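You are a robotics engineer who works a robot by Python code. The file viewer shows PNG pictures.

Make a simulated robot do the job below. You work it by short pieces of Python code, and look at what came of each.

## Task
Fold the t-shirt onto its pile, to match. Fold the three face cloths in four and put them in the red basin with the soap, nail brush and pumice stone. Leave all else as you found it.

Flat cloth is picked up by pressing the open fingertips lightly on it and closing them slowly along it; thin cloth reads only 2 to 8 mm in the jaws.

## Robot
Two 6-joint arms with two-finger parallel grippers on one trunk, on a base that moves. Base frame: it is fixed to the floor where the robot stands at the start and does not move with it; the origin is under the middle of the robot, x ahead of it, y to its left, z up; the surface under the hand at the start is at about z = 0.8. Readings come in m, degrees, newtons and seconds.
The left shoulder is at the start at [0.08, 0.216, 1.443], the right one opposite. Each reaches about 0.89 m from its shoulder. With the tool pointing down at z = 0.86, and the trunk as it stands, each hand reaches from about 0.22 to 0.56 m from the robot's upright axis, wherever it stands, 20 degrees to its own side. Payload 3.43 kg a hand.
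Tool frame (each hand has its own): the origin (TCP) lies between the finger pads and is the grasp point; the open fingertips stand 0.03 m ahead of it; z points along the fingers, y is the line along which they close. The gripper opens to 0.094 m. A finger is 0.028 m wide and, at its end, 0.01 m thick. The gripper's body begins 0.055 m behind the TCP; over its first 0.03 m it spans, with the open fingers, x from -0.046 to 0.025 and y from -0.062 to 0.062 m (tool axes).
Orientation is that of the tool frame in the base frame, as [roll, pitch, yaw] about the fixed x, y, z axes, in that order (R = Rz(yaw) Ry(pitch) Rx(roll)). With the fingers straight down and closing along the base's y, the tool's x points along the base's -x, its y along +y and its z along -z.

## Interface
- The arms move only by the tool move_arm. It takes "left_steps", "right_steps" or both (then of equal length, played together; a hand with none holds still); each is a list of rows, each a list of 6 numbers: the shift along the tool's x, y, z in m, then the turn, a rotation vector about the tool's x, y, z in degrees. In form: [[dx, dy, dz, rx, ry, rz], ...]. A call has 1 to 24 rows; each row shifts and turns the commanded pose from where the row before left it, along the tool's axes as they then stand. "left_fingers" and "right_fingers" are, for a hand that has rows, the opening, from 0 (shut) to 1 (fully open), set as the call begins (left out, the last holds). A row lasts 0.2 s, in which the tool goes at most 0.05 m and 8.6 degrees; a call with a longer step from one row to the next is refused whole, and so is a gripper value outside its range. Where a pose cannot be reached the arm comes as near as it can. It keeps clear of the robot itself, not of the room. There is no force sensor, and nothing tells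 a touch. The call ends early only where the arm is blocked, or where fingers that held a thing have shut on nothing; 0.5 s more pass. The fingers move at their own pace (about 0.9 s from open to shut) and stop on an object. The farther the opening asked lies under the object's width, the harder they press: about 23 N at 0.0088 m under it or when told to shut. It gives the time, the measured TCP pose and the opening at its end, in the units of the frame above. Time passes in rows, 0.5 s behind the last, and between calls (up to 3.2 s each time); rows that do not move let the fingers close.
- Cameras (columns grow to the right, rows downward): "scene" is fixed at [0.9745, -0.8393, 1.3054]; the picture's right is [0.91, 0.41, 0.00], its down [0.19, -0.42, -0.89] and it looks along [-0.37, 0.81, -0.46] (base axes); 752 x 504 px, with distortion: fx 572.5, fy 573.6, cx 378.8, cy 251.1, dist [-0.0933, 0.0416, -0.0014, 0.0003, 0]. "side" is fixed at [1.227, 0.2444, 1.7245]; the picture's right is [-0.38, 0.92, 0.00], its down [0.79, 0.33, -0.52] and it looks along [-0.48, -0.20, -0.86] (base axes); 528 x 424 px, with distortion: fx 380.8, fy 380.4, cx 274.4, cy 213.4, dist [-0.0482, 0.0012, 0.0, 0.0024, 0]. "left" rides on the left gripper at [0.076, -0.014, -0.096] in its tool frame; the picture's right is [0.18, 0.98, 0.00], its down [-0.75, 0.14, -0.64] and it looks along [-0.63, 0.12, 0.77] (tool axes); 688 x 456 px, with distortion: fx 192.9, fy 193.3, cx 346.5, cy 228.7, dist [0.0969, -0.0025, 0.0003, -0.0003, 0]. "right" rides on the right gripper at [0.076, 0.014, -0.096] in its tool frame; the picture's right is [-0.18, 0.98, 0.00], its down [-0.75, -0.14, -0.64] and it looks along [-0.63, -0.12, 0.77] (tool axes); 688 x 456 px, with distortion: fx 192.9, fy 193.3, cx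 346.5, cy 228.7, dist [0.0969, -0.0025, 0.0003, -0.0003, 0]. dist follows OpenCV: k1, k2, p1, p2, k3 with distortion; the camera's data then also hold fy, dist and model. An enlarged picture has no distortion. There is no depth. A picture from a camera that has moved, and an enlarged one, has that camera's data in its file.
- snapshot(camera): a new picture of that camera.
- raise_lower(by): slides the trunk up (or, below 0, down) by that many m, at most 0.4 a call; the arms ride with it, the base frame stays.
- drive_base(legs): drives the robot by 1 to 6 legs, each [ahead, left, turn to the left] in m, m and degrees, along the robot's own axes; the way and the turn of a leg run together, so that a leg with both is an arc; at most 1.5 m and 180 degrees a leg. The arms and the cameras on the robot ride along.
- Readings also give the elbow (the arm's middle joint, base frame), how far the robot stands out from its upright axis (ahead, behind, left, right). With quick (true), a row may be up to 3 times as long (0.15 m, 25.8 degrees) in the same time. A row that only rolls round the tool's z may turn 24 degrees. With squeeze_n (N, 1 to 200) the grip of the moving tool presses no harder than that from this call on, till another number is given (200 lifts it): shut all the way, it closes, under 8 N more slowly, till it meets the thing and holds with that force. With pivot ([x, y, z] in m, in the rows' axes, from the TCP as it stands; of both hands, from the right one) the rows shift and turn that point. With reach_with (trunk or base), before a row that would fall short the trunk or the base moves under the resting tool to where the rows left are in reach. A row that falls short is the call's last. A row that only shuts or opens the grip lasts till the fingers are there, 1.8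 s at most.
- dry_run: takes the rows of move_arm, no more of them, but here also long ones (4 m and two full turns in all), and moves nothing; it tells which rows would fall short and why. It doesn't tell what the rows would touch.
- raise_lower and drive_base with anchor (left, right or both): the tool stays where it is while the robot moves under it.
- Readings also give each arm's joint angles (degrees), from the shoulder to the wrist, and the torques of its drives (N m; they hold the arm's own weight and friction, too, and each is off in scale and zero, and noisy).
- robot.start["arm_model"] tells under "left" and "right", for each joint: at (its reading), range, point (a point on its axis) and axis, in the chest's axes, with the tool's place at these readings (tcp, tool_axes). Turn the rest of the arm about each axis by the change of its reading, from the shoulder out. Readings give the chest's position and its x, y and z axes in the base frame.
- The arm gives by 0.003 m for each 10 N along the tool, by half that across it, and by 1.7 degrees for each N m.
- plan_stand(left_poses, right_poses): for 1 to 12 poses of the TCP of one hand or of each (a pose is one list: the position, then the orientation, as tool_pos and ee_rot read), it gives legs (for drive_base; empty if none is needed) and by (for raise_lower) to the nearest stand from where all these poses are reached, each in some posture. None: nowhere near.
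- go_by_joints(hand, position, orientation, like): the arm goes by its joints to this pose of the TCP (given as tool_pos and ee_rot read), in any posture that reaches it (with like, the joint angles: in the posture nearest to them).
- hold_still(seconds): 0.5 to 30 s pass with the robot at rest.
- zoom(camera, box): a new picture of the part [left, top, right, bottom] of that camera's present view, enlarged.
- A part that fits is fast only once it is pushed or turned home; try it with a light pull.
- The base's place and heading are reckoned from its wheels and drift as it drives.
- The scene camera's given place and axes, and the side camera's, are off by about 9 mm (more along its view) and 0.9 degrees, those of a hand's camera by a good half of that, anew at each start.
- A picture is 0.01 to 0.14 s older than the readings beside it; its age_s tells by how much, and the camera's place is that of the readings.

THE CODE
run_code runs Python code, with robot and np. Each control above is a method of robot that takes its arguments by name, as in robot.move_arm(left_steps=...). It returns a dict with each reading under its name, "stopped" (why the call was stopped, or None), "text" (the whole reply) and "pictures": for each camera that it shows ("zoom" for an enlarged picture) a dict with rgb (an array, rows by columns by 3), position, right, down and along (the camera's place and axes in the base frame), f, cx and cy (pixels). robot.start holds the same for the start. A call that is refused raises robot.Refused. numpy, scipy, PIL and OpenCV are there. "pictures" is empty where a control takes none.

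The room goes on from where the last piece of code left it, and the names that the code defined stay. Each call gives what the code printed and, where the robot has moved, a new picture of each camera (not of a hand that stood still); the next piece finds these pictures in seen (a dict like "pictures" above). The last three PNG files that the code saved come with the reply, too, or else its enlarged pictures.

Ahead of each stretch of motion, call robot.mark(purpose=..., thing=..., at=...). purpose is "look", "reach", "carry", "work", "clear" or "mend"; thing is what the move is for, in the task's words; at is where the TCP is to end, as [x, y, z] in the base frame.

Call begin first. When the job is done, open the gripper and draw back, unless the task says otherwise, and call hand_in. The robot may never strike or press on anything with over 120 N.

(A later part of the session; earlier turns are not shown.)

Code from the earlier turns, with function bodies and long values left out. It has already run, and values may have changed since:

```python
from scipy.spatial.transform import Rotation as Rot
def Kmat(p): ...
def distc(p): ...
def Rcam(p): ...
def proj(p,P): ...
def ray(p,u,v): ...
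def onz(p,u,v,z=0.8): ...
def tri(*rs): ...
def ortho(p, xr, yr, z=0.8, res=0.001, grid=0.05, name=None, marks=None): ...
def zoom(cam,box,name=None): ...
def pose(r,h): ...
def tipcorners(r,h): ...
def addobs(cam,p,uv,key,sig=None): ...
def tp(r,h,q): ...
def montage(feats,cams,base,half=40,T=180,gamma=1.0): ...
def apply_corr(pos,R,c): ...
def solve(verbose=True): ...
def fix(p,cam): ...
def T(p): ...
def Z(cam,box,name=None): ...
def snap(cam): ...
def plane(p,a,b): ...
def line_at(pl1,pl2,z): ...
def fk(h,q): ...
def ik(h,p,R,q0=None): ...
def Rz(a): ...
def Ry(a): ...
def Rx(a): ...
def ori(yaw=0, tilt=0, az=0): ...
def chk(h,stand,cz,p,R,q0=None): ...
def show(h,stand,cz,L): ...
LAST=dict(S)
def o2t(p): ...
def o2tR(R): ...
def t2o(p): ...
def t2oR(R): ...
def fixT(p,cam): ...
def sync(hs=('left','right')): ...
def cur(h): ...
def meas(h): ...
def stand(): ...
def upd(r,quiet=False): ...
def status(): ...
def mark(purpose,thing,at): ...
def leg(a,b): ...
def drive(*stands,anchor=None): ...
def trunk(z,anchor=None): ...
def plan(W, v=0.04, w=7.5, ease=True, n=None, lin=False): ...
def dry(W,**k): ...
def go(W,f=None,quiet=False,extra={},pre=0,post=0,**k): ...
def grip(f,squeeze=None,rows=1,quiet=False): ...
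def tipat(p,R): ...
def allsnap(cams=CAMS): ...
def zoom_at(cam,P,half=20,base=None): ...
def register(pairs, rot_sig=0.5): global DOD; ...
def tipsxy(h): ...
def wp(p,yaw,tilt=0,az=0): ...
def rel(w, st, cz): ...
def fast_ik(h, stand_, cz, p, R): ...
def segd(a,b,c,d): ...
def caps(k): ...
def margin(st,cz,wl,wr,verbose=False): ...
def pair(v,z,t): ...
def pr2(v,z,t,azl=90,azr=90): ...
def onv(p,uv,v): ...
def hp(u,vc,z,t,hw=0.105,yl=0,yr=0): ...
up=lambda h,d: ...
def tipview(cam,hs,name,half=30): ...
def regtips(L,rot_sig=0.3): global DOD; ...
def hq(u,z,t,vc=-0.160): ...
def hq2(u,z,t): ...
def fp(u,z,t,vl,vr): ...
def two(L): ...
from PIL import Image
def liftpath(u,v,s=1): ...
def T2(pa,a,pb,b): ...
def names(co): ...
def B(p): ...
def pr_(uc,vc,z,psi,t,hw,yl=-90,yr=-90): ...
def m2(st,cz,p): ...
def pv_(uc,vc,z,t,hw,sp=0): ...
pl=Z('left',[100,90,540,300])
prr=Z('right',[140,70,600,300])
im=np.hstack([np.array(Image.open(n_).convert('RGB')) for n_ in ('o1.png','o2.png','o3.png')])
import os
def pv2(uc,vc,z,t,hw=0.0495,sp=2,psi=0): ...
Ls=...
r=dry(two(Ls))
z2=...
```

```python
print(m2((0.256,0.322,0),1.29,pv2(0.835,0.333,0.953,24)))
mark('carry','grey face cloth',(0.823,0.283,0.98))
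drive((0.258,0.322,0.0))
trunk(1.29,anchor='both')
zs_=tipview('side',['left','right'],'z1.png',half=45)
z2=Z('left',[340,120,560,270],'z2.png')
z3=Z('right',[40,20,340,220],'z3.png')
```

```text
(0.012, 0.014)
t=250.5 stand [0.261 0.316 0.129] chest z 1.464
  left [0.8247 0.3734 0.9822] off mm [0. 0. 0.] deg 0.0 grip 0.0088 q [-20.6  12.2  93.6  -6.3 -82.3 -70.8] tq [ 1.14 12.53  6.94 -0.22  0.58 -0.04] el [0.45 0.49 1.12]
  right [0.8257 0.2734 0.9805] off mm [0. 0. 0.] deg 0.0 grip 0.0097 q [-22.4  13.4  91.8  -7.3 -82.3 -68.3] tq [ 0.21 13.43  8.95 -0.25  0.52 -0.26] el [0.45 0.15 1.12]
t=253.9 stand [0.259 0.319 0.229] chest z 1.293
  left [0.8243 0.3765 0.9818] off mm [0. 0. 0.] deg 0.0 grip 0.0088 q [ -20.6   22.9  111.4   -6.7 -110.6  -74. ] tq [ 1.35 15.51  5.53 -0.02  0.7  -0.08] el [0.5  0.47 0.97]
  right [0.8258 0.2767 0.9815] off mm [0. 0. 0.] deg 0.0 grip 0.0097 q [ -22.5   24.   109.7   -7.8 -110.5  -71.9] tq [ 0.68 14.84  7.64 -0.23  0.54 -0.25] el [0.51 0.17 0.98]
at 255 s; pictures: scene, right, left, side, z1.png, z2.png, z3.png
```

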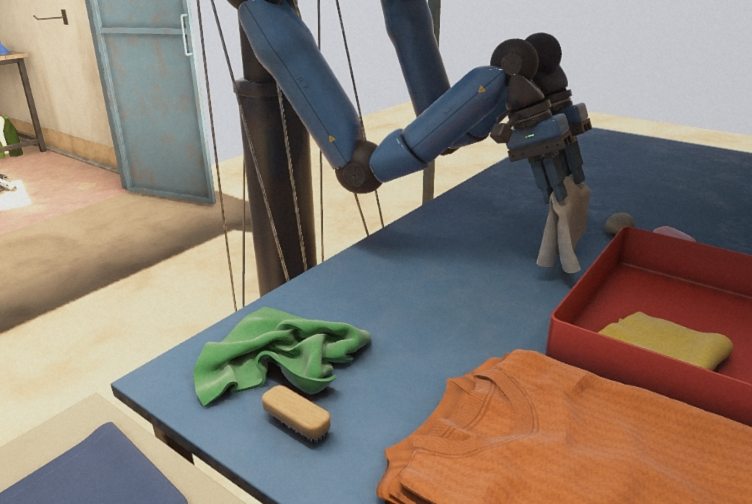

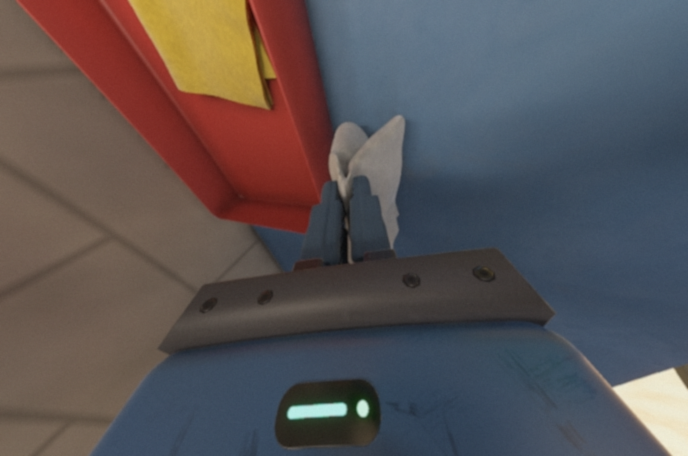

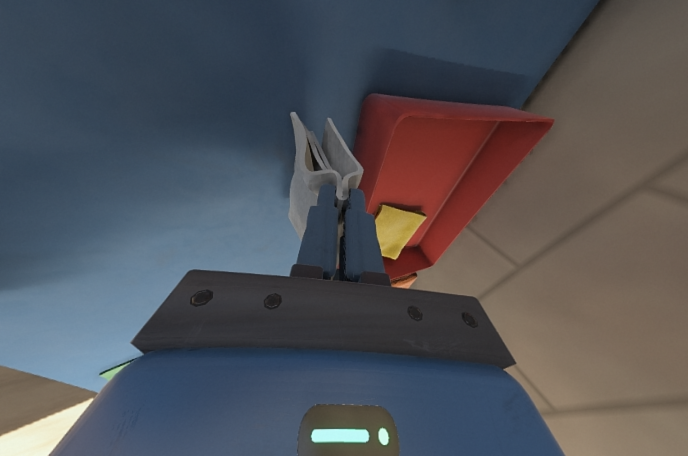

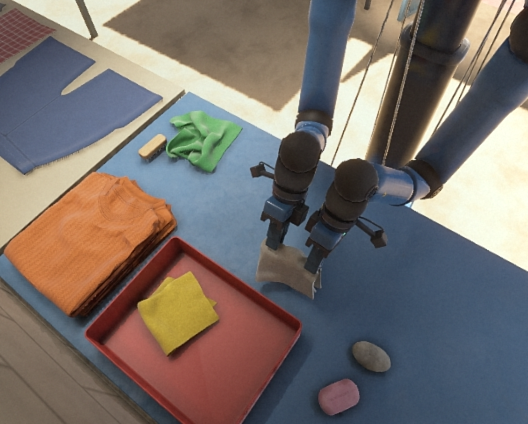

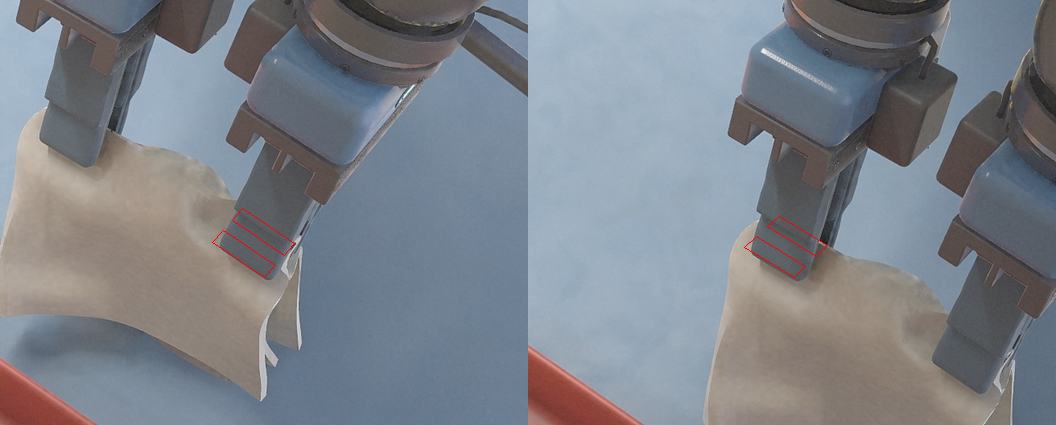

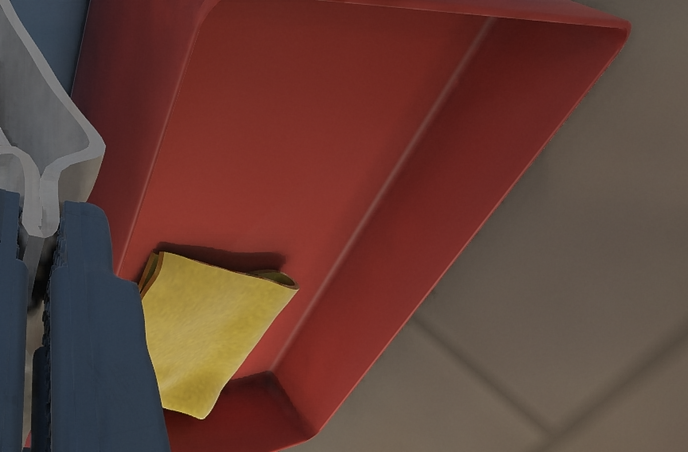

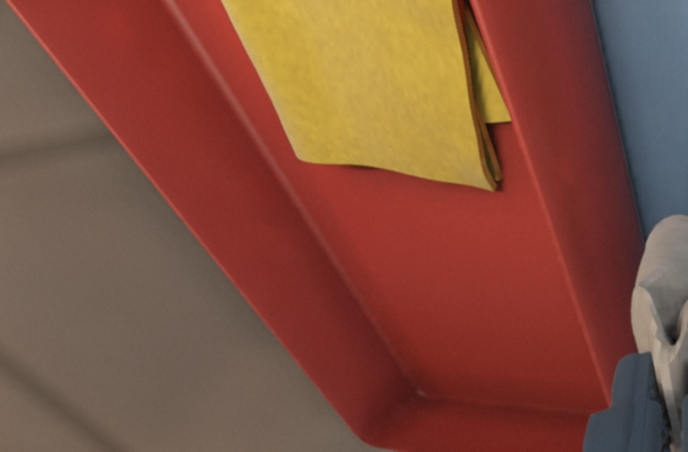

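```python
vg=0.33
Ls=[pv2(0.895,vg,0.936,19),pv2(0.935,vg,0.927,15),pv2(0.98,vg,0.91,13),pv2(1.015,vg,0.885,16),pv2(1.038,vg,0.86,21),pv2(1.048,vg,0.835,27)]
print([m2(stand(),1.293,p_) for p_ in Ls])
r=dry(two(Ls)); print(r['text'][:200])
if 'every row' in r['text']:
    mark('carry','grey face cloth',Ls[-1][1][0])
    go(two(Ls))
    z1=Z('side',[170,270,320,400],'z1.png')
    z2=Z('left',[120,40,460,280],'z2.png')
    z3=Z('right',[240,40,580,280],'z3.png')
```

```text
[(0.03, 0.032), (0.043, 0.046), (0.077, 0.08), (0.095, 0.086), (0.061, 0.049), (0.058, 0.046)]
8 rows: every row is in reach
every row is in reach
t=257.1 stand [0.259 0.319 0.229] chest z 1.293
  left [1.0346 0.3798 0.8619] off mm [ 0.2 -0.7  0.2] deg 0.2 grip 0.0087 q [-13.9  51.   36.8  -5.1 -61.4 -75.1] tq [ 0.91 21.98  6.85 -0.29  0.62  0.01] el [0.63 0.46 1.09]
  right [1.0339 0.2793 0.8621] off mm [-0.5 -0.2  0.4] deg 0.2 grip 0.0094 q [-15.6  52.5  33.9  -5.7 -59.8 -73.1] tq [ 0.9  20.71  7.42 -0.39  0.34 -0.26] el [0.64 0.19 1.1 ]
at 257 s; pictures: scene, right, left, side, z1.png, z2.png, z3.png
```

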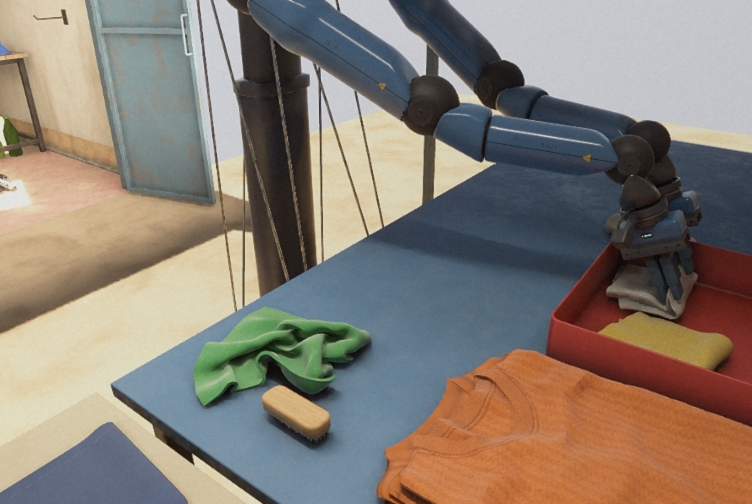

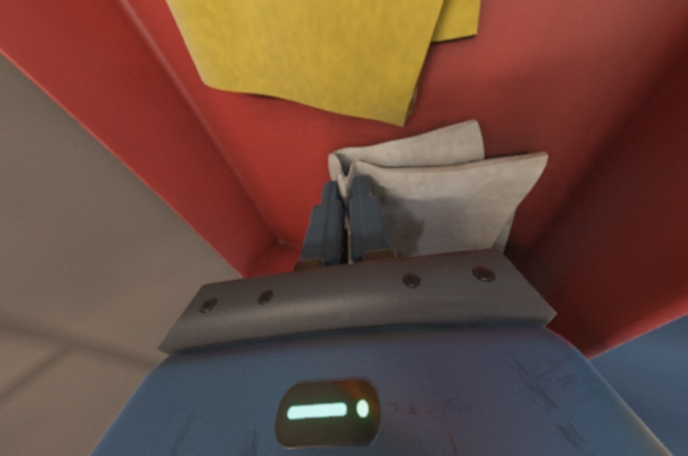

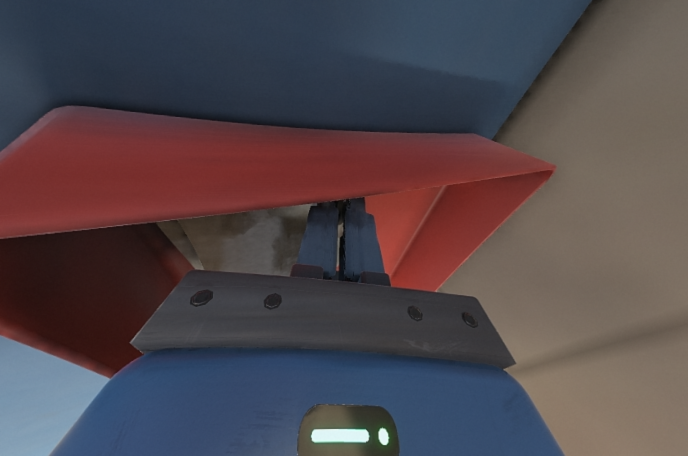

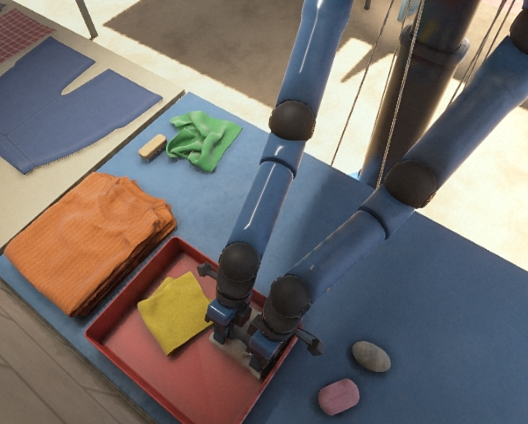

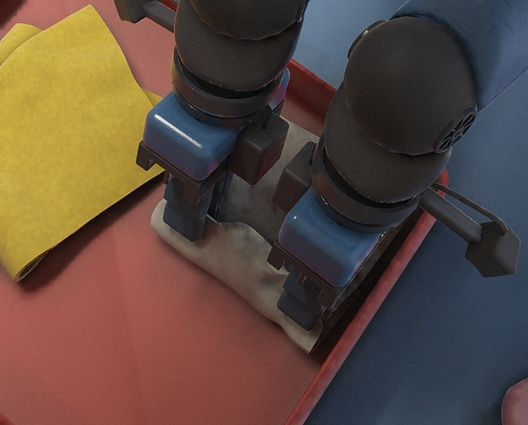

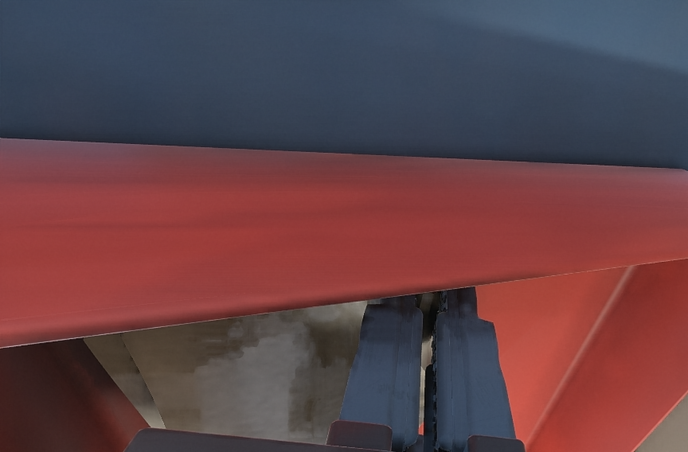

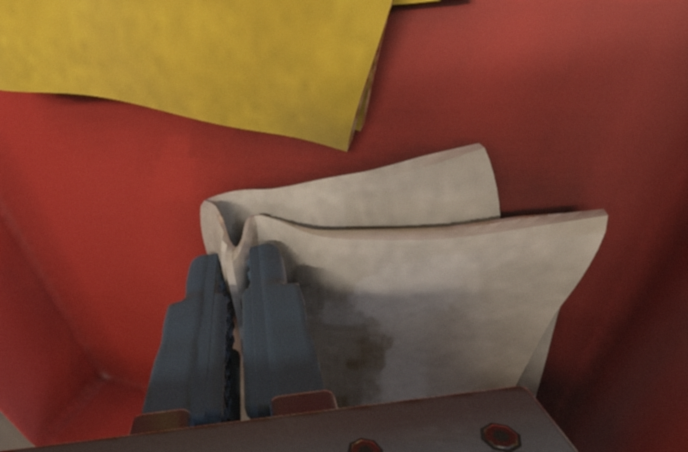

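```python
Ls=[pv2(1.072,vg,0.848,34)]
print([m2(stand(),1.293,p_) for p_ in Ls])
r=dry(two(Ls)); print(r['text'][:200])
if 'every row' in r['text']:
    mark('clear','grey face cloth',Ls[-1][1][0])
    go(two(Ls),f={'left':0.05,'right':0.05},pre=1,post=1)
    z1=Z('side',[170,270,320,400],'z1.png')
    z3=Z('right',[240,40,580,280],'z3.png')
    z2=Z('scene',[580,230,740,340],'z2.png')
```

```text
[(0.059, 0.046)]
1 rows: every row is in reach
every row is in reach
t=259.4 stand [0.259 0.319 0.229] chest z 1.293
  left [1.0558 0.3794 0.8728] off mm [ 0.6 -1.2 -0.1] deg 0.2 grip 0.0503 q [-13.9  50.6  37.4  -7.2 -54.4 -74.2] tq [ 0.8  22.01  6.97 -0.09  0.7  -0.05] el [0.63 0.46 1.09]
  right [1.0551 0.2779 0.8719] off mm [-0.2 -1.5 -1. ] deg 0.2 grip 0.0493 q [-15.5  52.1  34.1  -8.4 -52.8 -72. ] tq [ 0.57 22.15  8.37 -0.17  0.59 -0.33] el [0.64 0.19 1.1 ]
at 259 s; pictures: scene, right, left, side, z1.png, z3.png, z2.png
```

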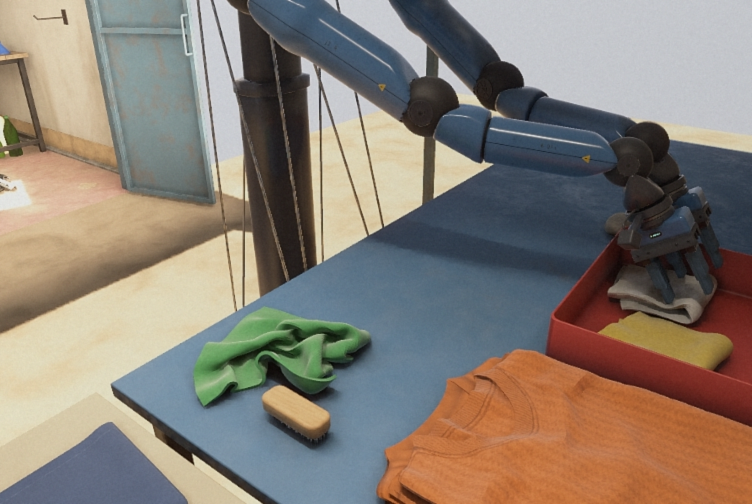

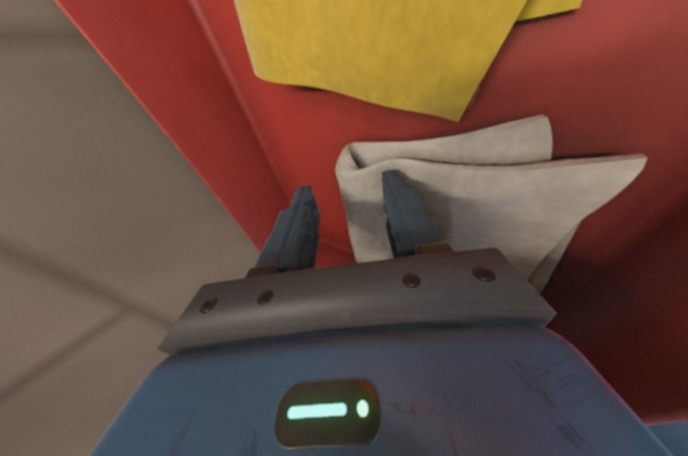

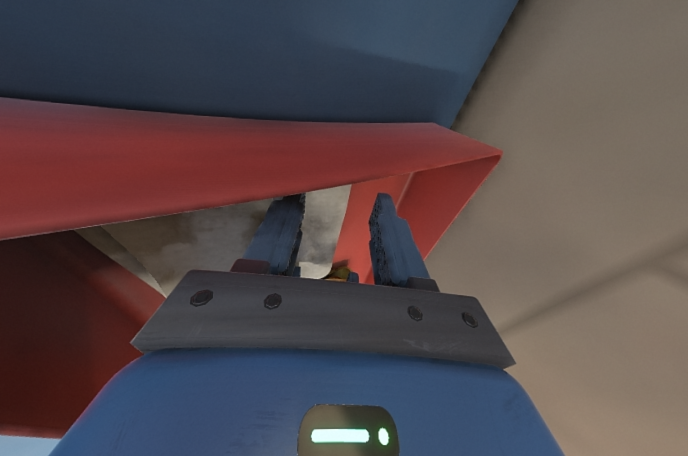

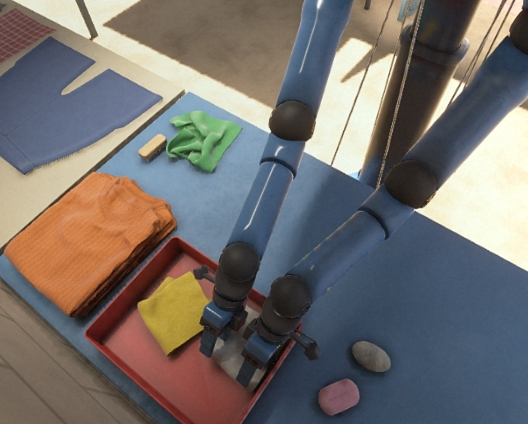

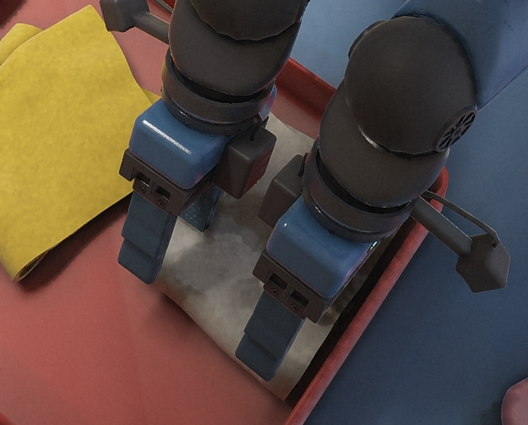

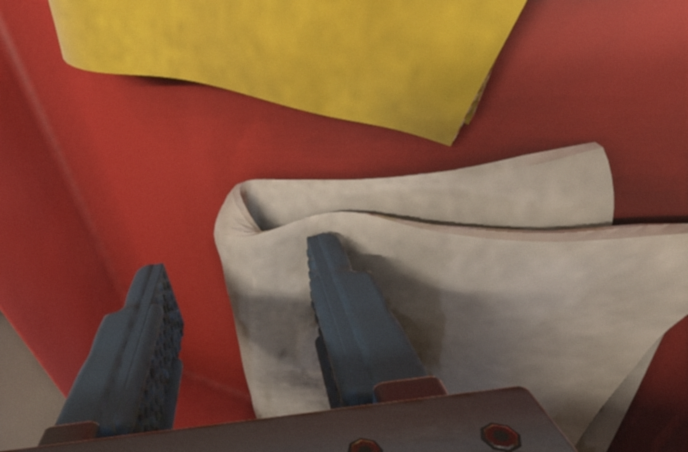

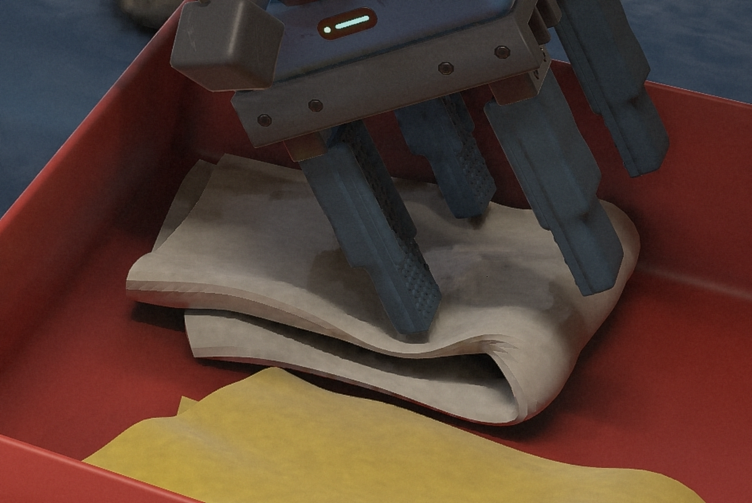

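```python
Lw=[wp((1.052,0.392,0.885),-90,32,0),wp((1.0,0.42,0.925),-90,28,0),wp((0.90,0.45,0.94),-90,28,0),wp((0.80,0.46,0.92),-90,30,0)]
Rw=[wp((1.052,0.268,0.885),90,32,0),wp((1.02,0.215,0.905),60,24,0),wp((0.99,0.16,0.89),15,14,0),wp((0.975,0.135,0.855),-20,8,0)]
print([m2(stand(),1.293,p_) for p_ in zip(Lw,Rw)])
print([round(float(margin(stand(),1.293,None,wp((0.976,0.135,0.808),-20,t_,0))),3) for t_ in (4,6,8,10,12)])
W={'left':Lw,'right':Rw}
r=dry(W); print(r['text'][:300])
if 'every row' in r['text']:
    mark('mend','yellow face cloth',Rw[-1][0])
    go(W,f={'right':0.042})
    zb=Z('side',[110,240,310,400],'z1.png')
    z2=Z('right',[180,60,560,290],'z2.png')
    ortho(zb,(0.92,1.2),(0.03,0.44),z=0.818,name='o1.png',res=0.0005,grid=0.025)
```

```text
[(0.125, 0.118), (0.109, 0.122), (0.054, 0.085), (0.048, 0.085)]
[0.057, 0.079, 0.096, 0.112, 0.124]
18 rows: every row is in reach
every row is in reach
t=264.1 stand [0.259 0.319 0.229] chest z 1.293
  left [0.7855 0.459  0.9458] off mm [ 0.5 -1.  -0.2] deg 0.1 grip 0.0503 q [ -12.4    8.5  123.2   -6.2 -102.3  -80.7] tq [ 0.78 11.1   5.82 -0.09  0.6   0.05] el [0.43 0.52 0.94]
  right [0.9699 0.1331 0.8847] off mm [-1.  -1.9 -0. ] deg 0.2 grip 0.0423 q [ -2.8  45.4  55.5  -0.5 -93.   22.6] tq [ 0.7  20.82  8.37 -0.04 -0.01 -0.26] el [0.62 0.12 1.06]
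at 264 s; pictures: scene, right, left, side, z1.png, z2.png, o1.png
```

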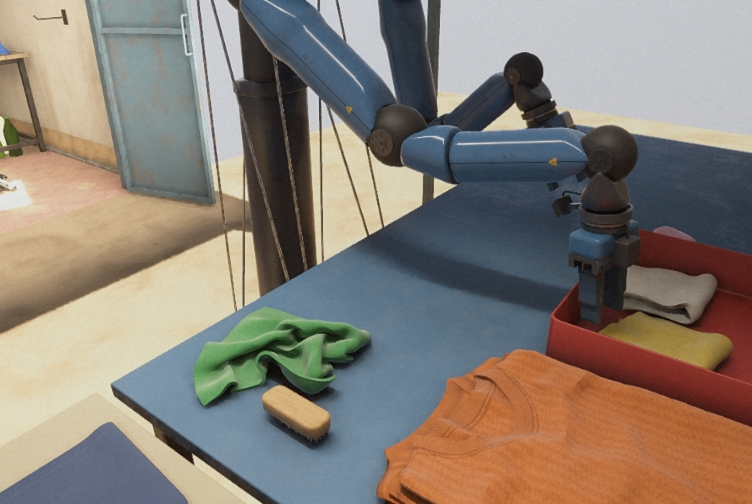

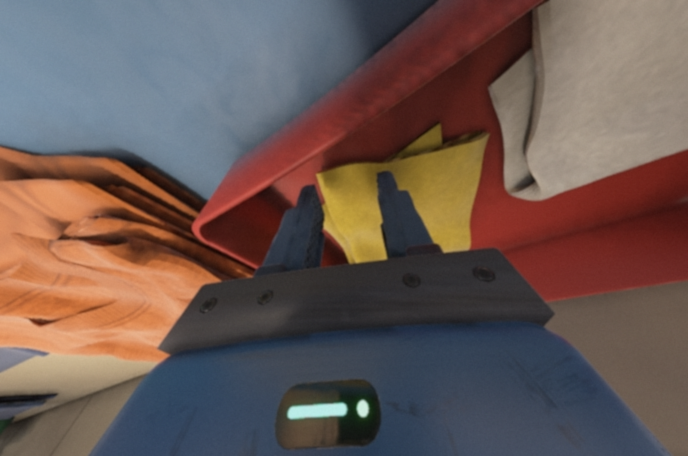

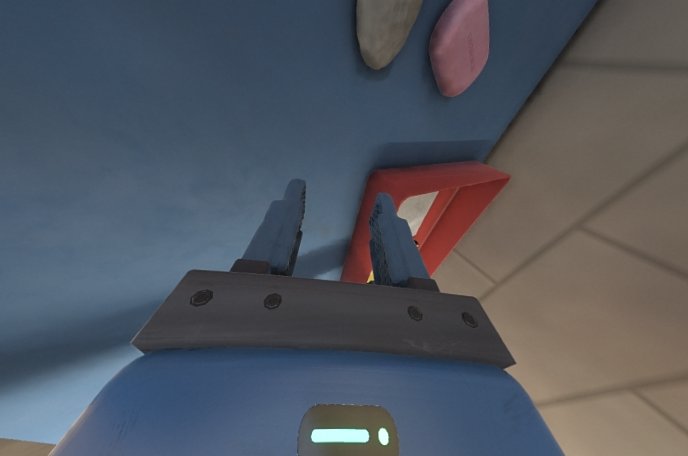

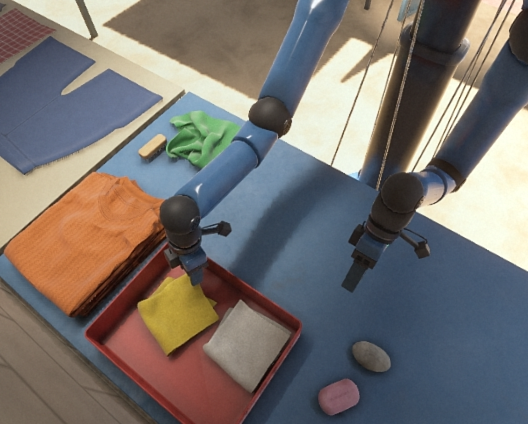

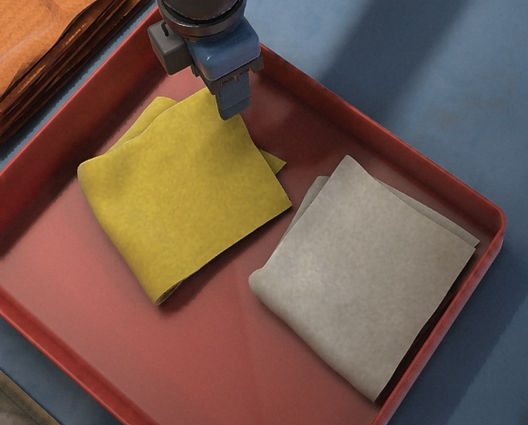

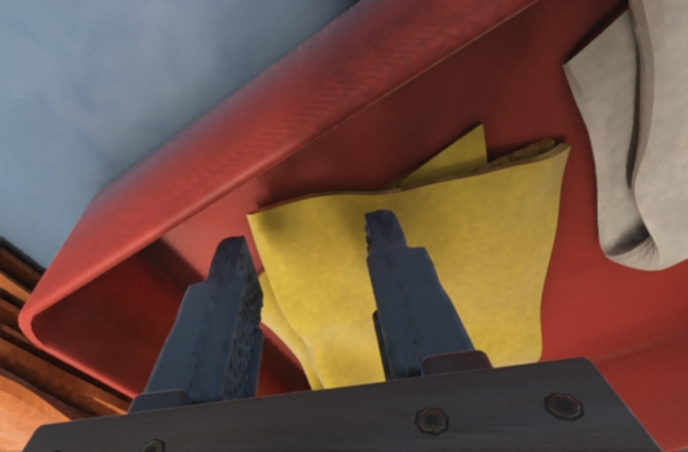

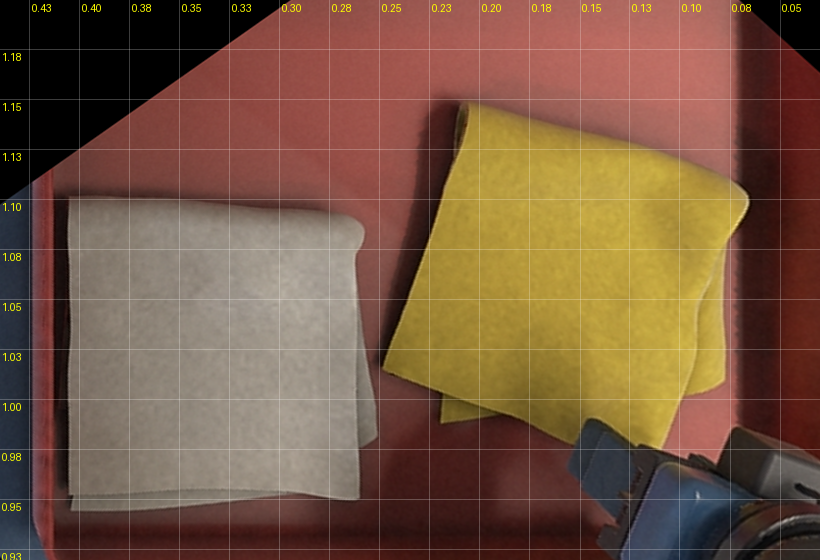

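```python
ortho(z2,(0.93,1.08),(0.05,0.27),z=0.813,name='o1.png',res=0.0003,grid=0.025,marks=tipsxy('right'))
z3=Z('right',[300,110,500,215],'z3.png')
print(onz(z2,247,214,0.812),onz(z2,570,146,0.82),onz(z2,482,124,0.81))
```

```text
[0.9657 0.1071 0.812 ] [1.0077 0.2387 0.82  ] [0.9851 0.2117 0.81  ]
at 264 s; pictures: o1.png, z3.png
```

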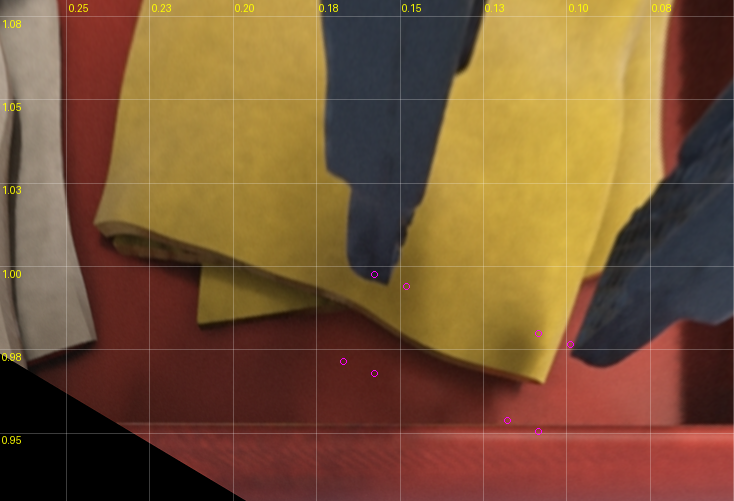

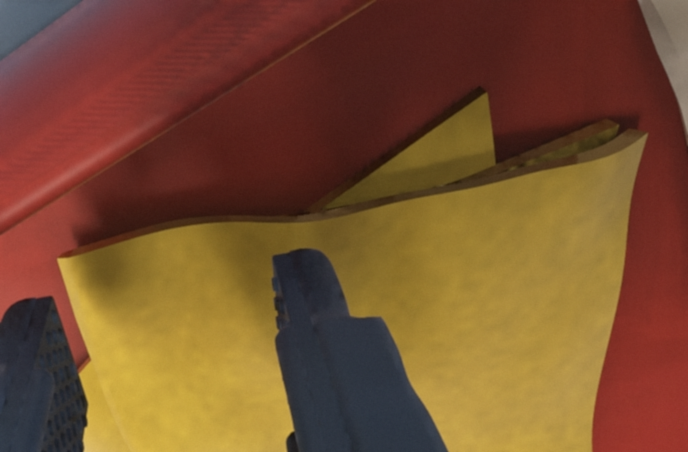

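```python
Rw=[wp((0.975,0.134,0.83),-14,4,0),wp((0.975,0.134,0.8085),-14,3,0)]
print([round(float(margin(stand(),1.293,None,w_)),3) for w_ in Rw])
r=dry({'right':Rw}); print(r['text'][:200])
if 'every row' in r['text']:
    go({'right':Rw},f={'right':0.037})
    z2=Z('right',[260,120,460,250],'z2.png')
    zb=Z('side',[130,240,250,360],'z1.png')
```

```text
[0.083, 0.049]
3 rows: every row is in reach
every row is in reach
t=265.2 stand [0.259 0.319 0.229] chest z 1.293
  left [0.7847 0.4592 0.9463] off mm [-0.3 -0.8  0.3] deg 0.1 grip 0.0503 q [ -12.4    8.5  123.2   -6.2 -102.3  -80.7] tq [ 1.11 10.48  5.73 -0.1   0.64  0.01] el [0.43 0.52 0.94]
  right [0.9724 0.1326 0.8413] off mm [-1.  -1.4  2.8] deg 0.4 grip 0.0373 q [ -2.7  51.5  36.   -0.2 -84.2  16.7] tq [ 0.68 18.53  6.68 -0.06 -0.32 -0.25] el [0.65 0.12 1.1 ]
at 265 s; pictures: scene, right, side, z2.png, z1.png
```

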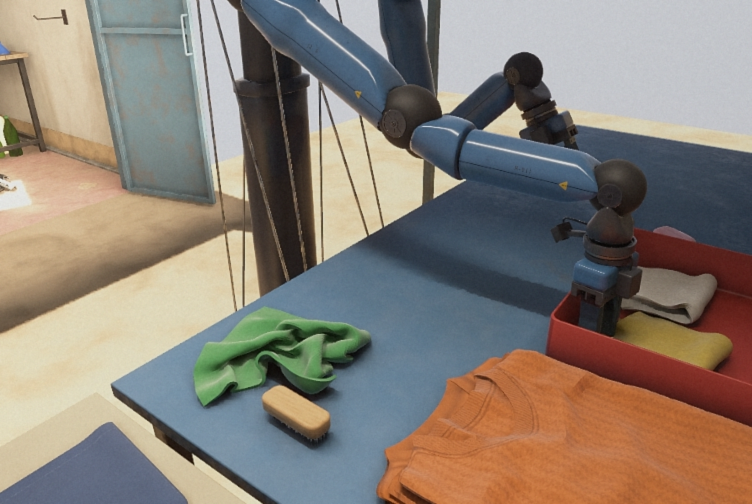

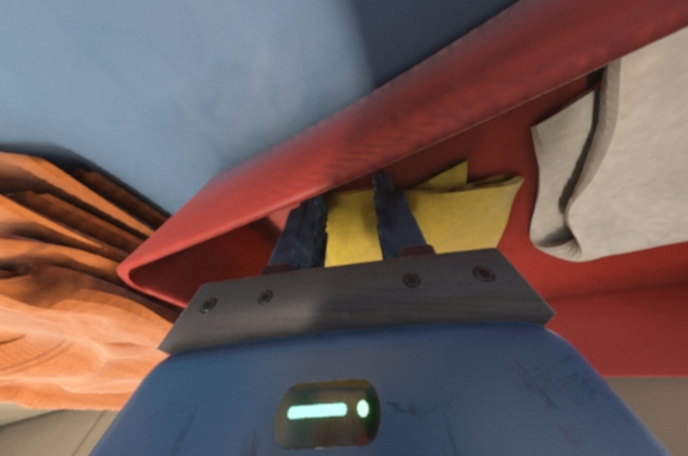

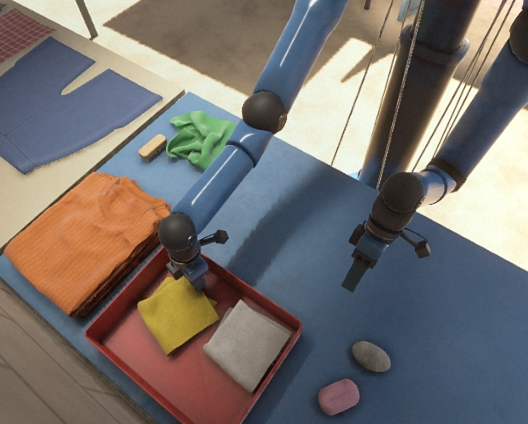

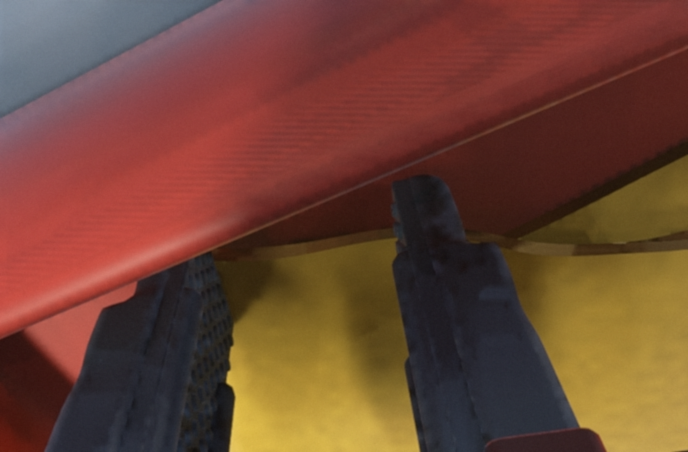

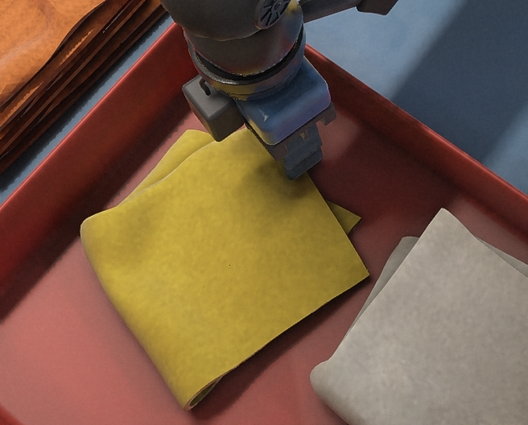

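```python
grip({'right':0},squeeze=7.5)
g_=LAST['right_grip_width']
zb0=Z('side',[130,240,250,360],'z0.png')
if 0.004<g_<0.03:
    Rw=[wp((0.978,0.13,0.825),-12,4,0),wp((0.992,0.118,0.852),-5,8,0)]
    go({'right':Rw},f={'right':0},extra={'squeeze_n':200},pre=2)
z2=Z('right',[240,100,560,290],'z2.png')
zb=Z('side',[130,240,250,360],'z1.png')
```

```text
t=268.1 stand [0.259 0.319 0.229] chest z 1.293
  left [0.7848 0.4592 0.9462] off mm [-0.2 -0.8  0.2] deg 0.2 grip 0.0503 q [ -12.4    8.5  123.2   -6.2 -102.3  -80.7] tq [ 0.71 11.23  5.91 -0.04  0.52 -0.02] el [0.43 0.52 0.94]
  right [0.9727 0.1329 0.8412] off mm [-0.7 -1.1  2.7] deg 0.5 grip 0.0118 q [ -2.7  51.3  36.3  -0.1 -84.2  16.6] tq [ 0.74 17.74  5.38 -0.1  -0.6  -0.32] el [0.64 0.12 1.1 ]
t=269.5 stand [0.259 0.319 0.229] chest z 1.293
  left [0.7858 0.4589 0.9459] off mm [ 0.8 -1.1 -0.1] deg 0.1 grip 0.0503 q [ -12.4    8.6  123.2   -6.2 -102.3  -80.7] tq [ 0.77 10.18  6.02 -0.1   0.62  0.03] el [0.43 0.52 0.94]
  right [0.9868 0.1163 0.8812] off mm [-1.  -1.7 -0.5] deg 0.2 grip 0.0083 q [ -1.2  49.2  47.5  -0.2 -88.6   6.4] tq [ 0.8  21.51  8.78 -0.15  0.01 -0.29] el [0.64 0.11 1.08]
at 270 s; pictures: scene, right, side, z0.png, z2.png, z1.png
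```

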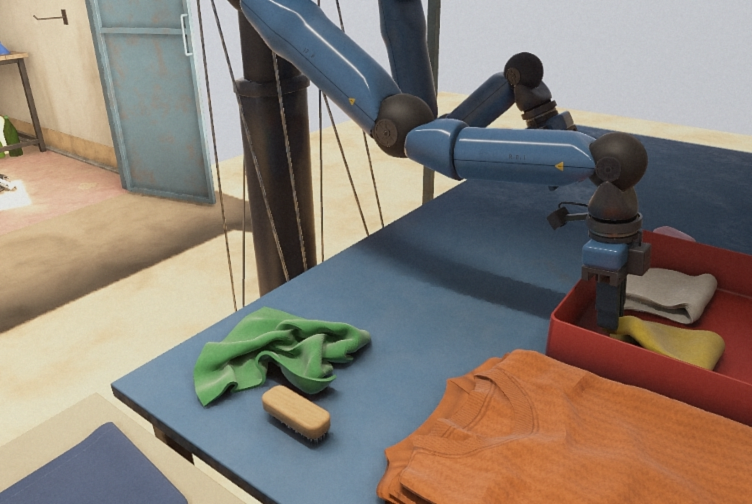

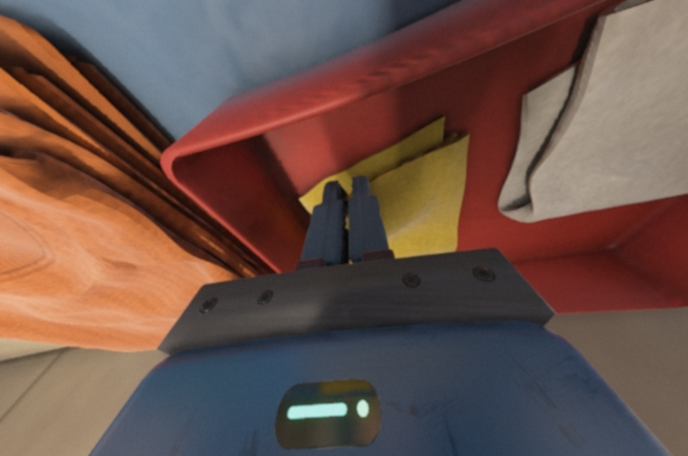

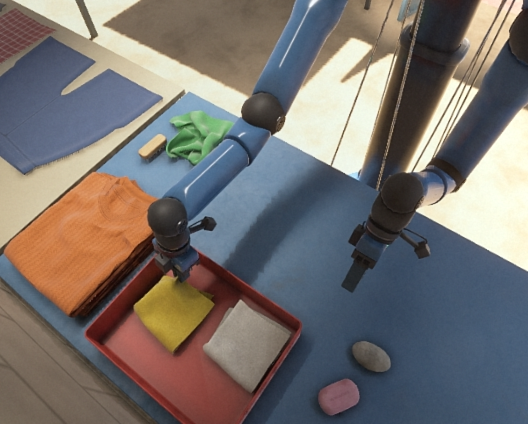

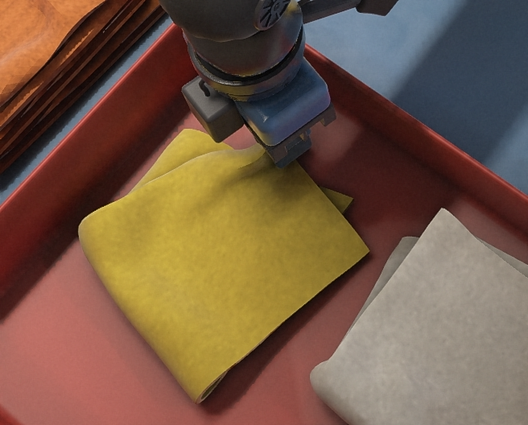

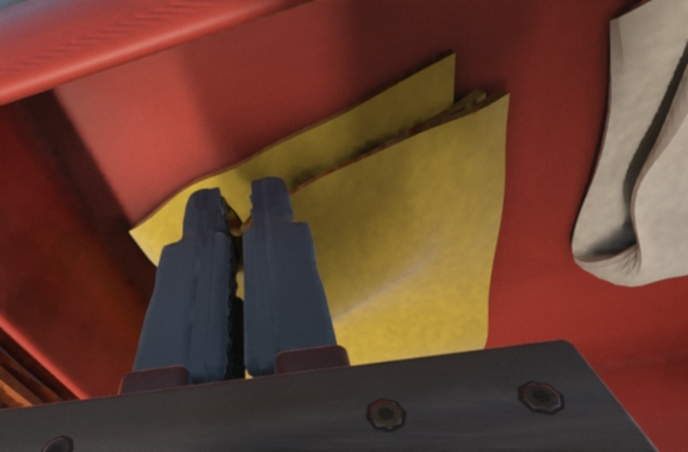

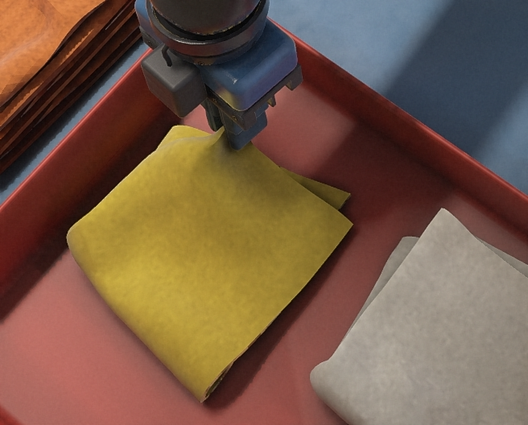

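```python
ortho(zb,(0.93,1.18),(0.03,0.28),z=0.815,name='o1.png',res=0.0004,grid=0.025,marks=tipsxy('right'))
ortho(z2,(0.93,1.10),(0.03,0.28),z=0.811,name='o2.png',res=0.0004,grid=0.025,marks=tipsxy('right'))
print('bottom closed',onz(z2,130,231,0.811),'bottom open',onz(z2,454,52,0.811),'top open',onz(z2,509,95,0.82))
```

```text
bottom closed [1.0116 0.0602 0.811 ] bottom open [0.9756 0.194  0.811 ] top open [0.9909 0.2095 0.82  ]
at 270 s; pictures: o1.png, o2.png
```

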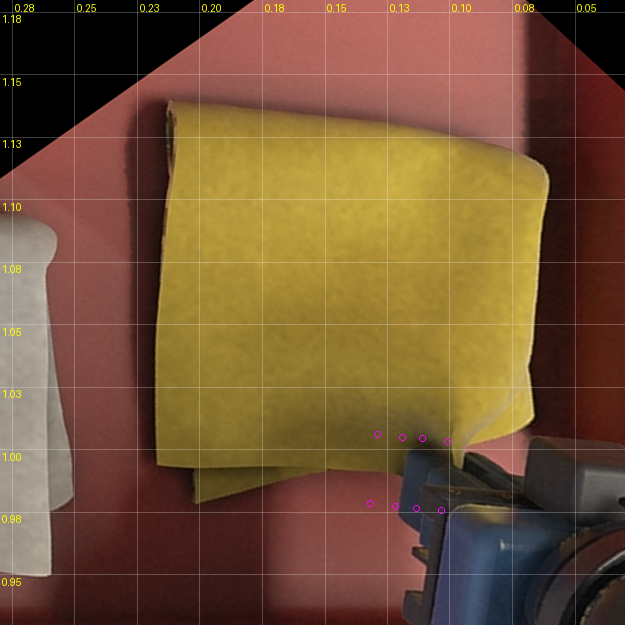

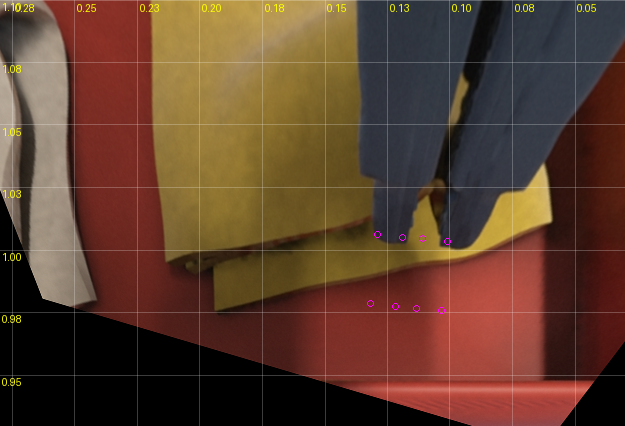

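```python
Rw=[wp((1.008,0.113,0.85),0,11,0),wp((1.006,0.111,0.828),0,12,0)]
print([round(float(margin(stand(),1.293,None,w_)),3) for w_ in Rw])
r=dry({'right':Rw}); print(r['text'][:200])
if 'every row' in r['text']:
    go({'right':Rw},quiet=True)
    mark('clear','yellow face cloth',(0.96,0.12,0.94))
    go({'right':[wp((1.005,0.109,0.834),0,12,0),wp((0.995,0.112,0.875),0,14,0),wp((0.96,0.12,0.915),0,18,0),wp((0.87,0.11,0.925),0,22,0)]},f={'right':0.045},pre=2)
    zb=Z('side',[110,240,310,400],'z1.png')
    ortho(zb,(0.92,1.2),(0.03,0.44),z=0.818,name='o1.png',res=0.0005,grid=0.025)
    z2=Z('scene',[580,250,750,380],'z2.png')
```

```text
[0.087, 0.082]
3 rows: every row is in reach
every row is in reach
t=277.6 stand [0.259 0.319 0.229] chest z 1.293
  left [0.7854 0.4591 0.946 ] off mm [ 0.4 -0.9  0. ] deg 0.1 grip 0.0503 q [ -12.4    8.5  123.2   -6.2 -102.3  -80.7] tq [ 0.47 10.27  5.87 -0.16  0.66 -0.04] el [0.43 0.52 0.94]
  right [0.8574 0.1086 0.9523] off mm [-1.4 -1.4 -0.5] deg 0.1 grip 0.0452 q [  -0.6   22.2  106.9   -0.2 -107.1    0.6] tq [ 0.57 15.19  8.23 -0.1   0.26 -0.25] el [0.51 0.1  0.97]
at 278 s; pictures: scene, right, side, z1.png, o1.png, z2.png
```

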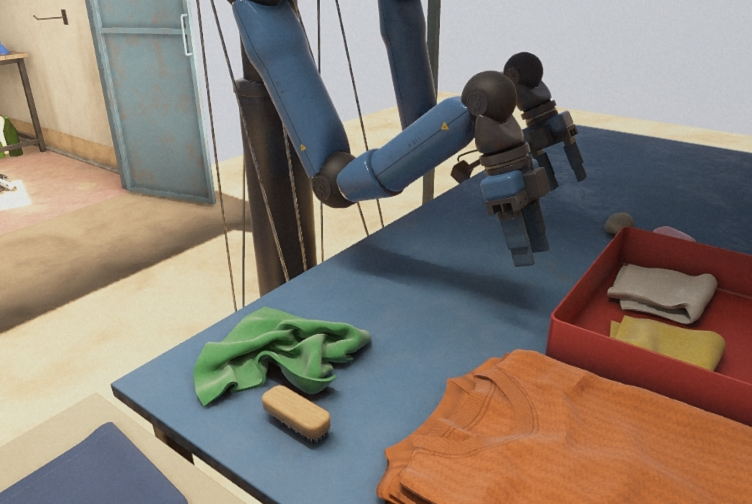

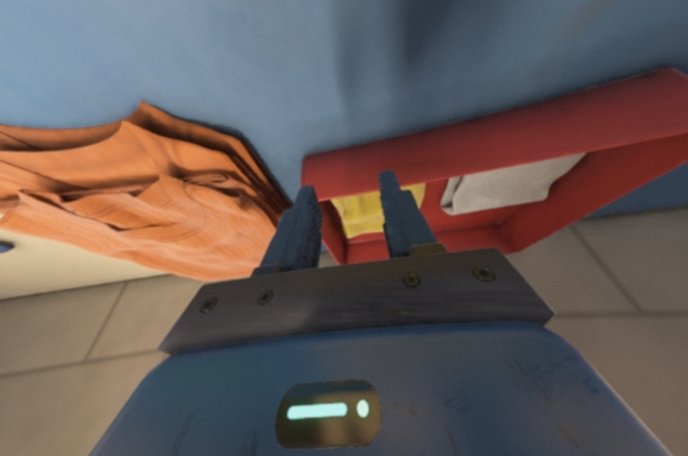

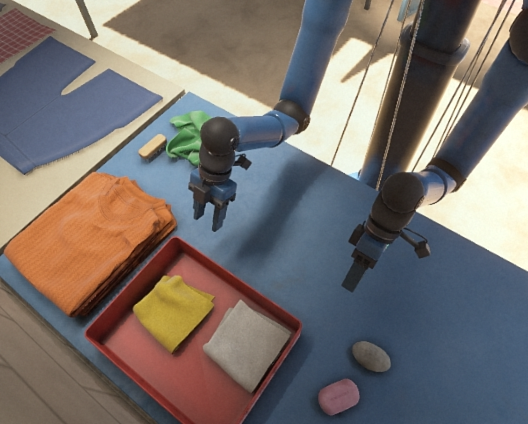

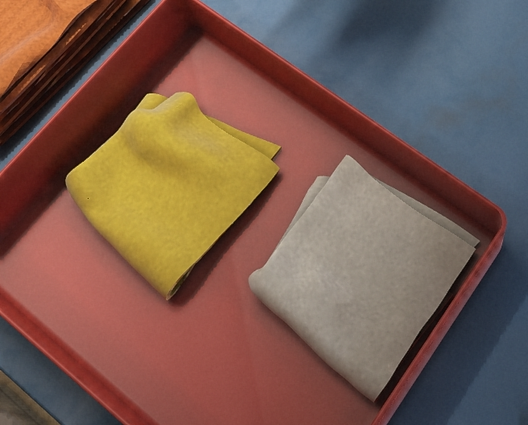

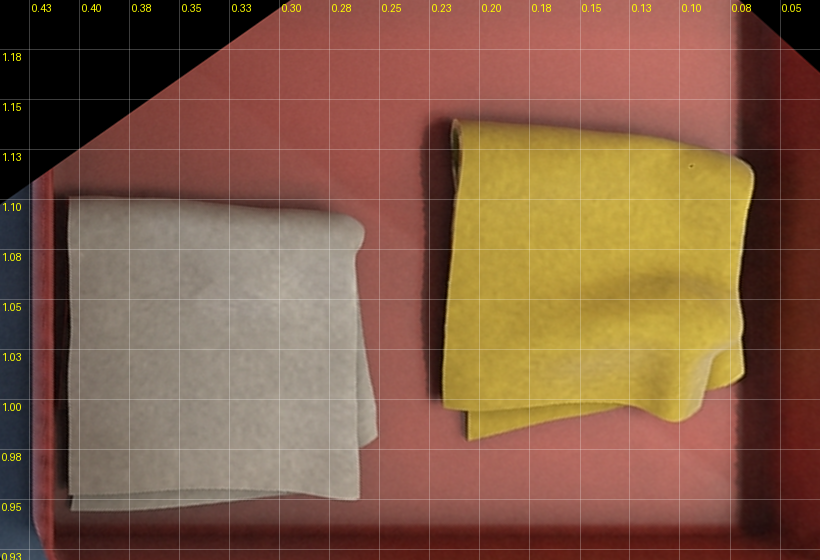

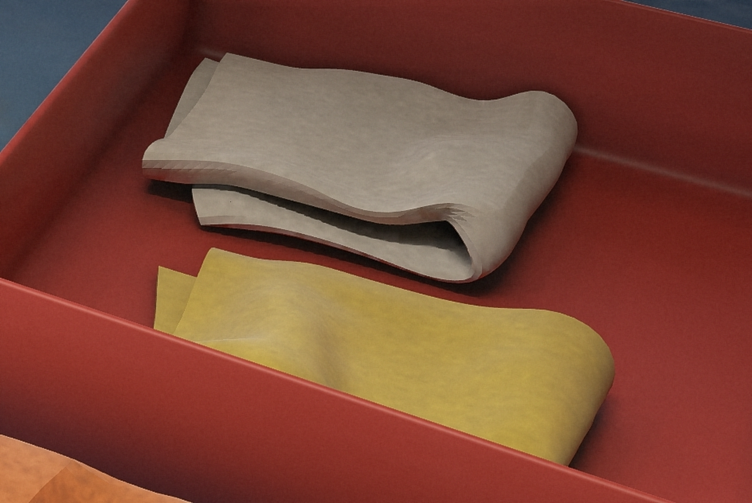

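```python
zg1=Z('scene',[185,290,380,420],'z1.png')
zg2=Z('side',[130,90,255,190],'z2.png')
zg3=Z('right',[0,0,260,200],'z3.png')
```

```text
at 278 s; pictures: z1.png, z2.png, z3.png
```

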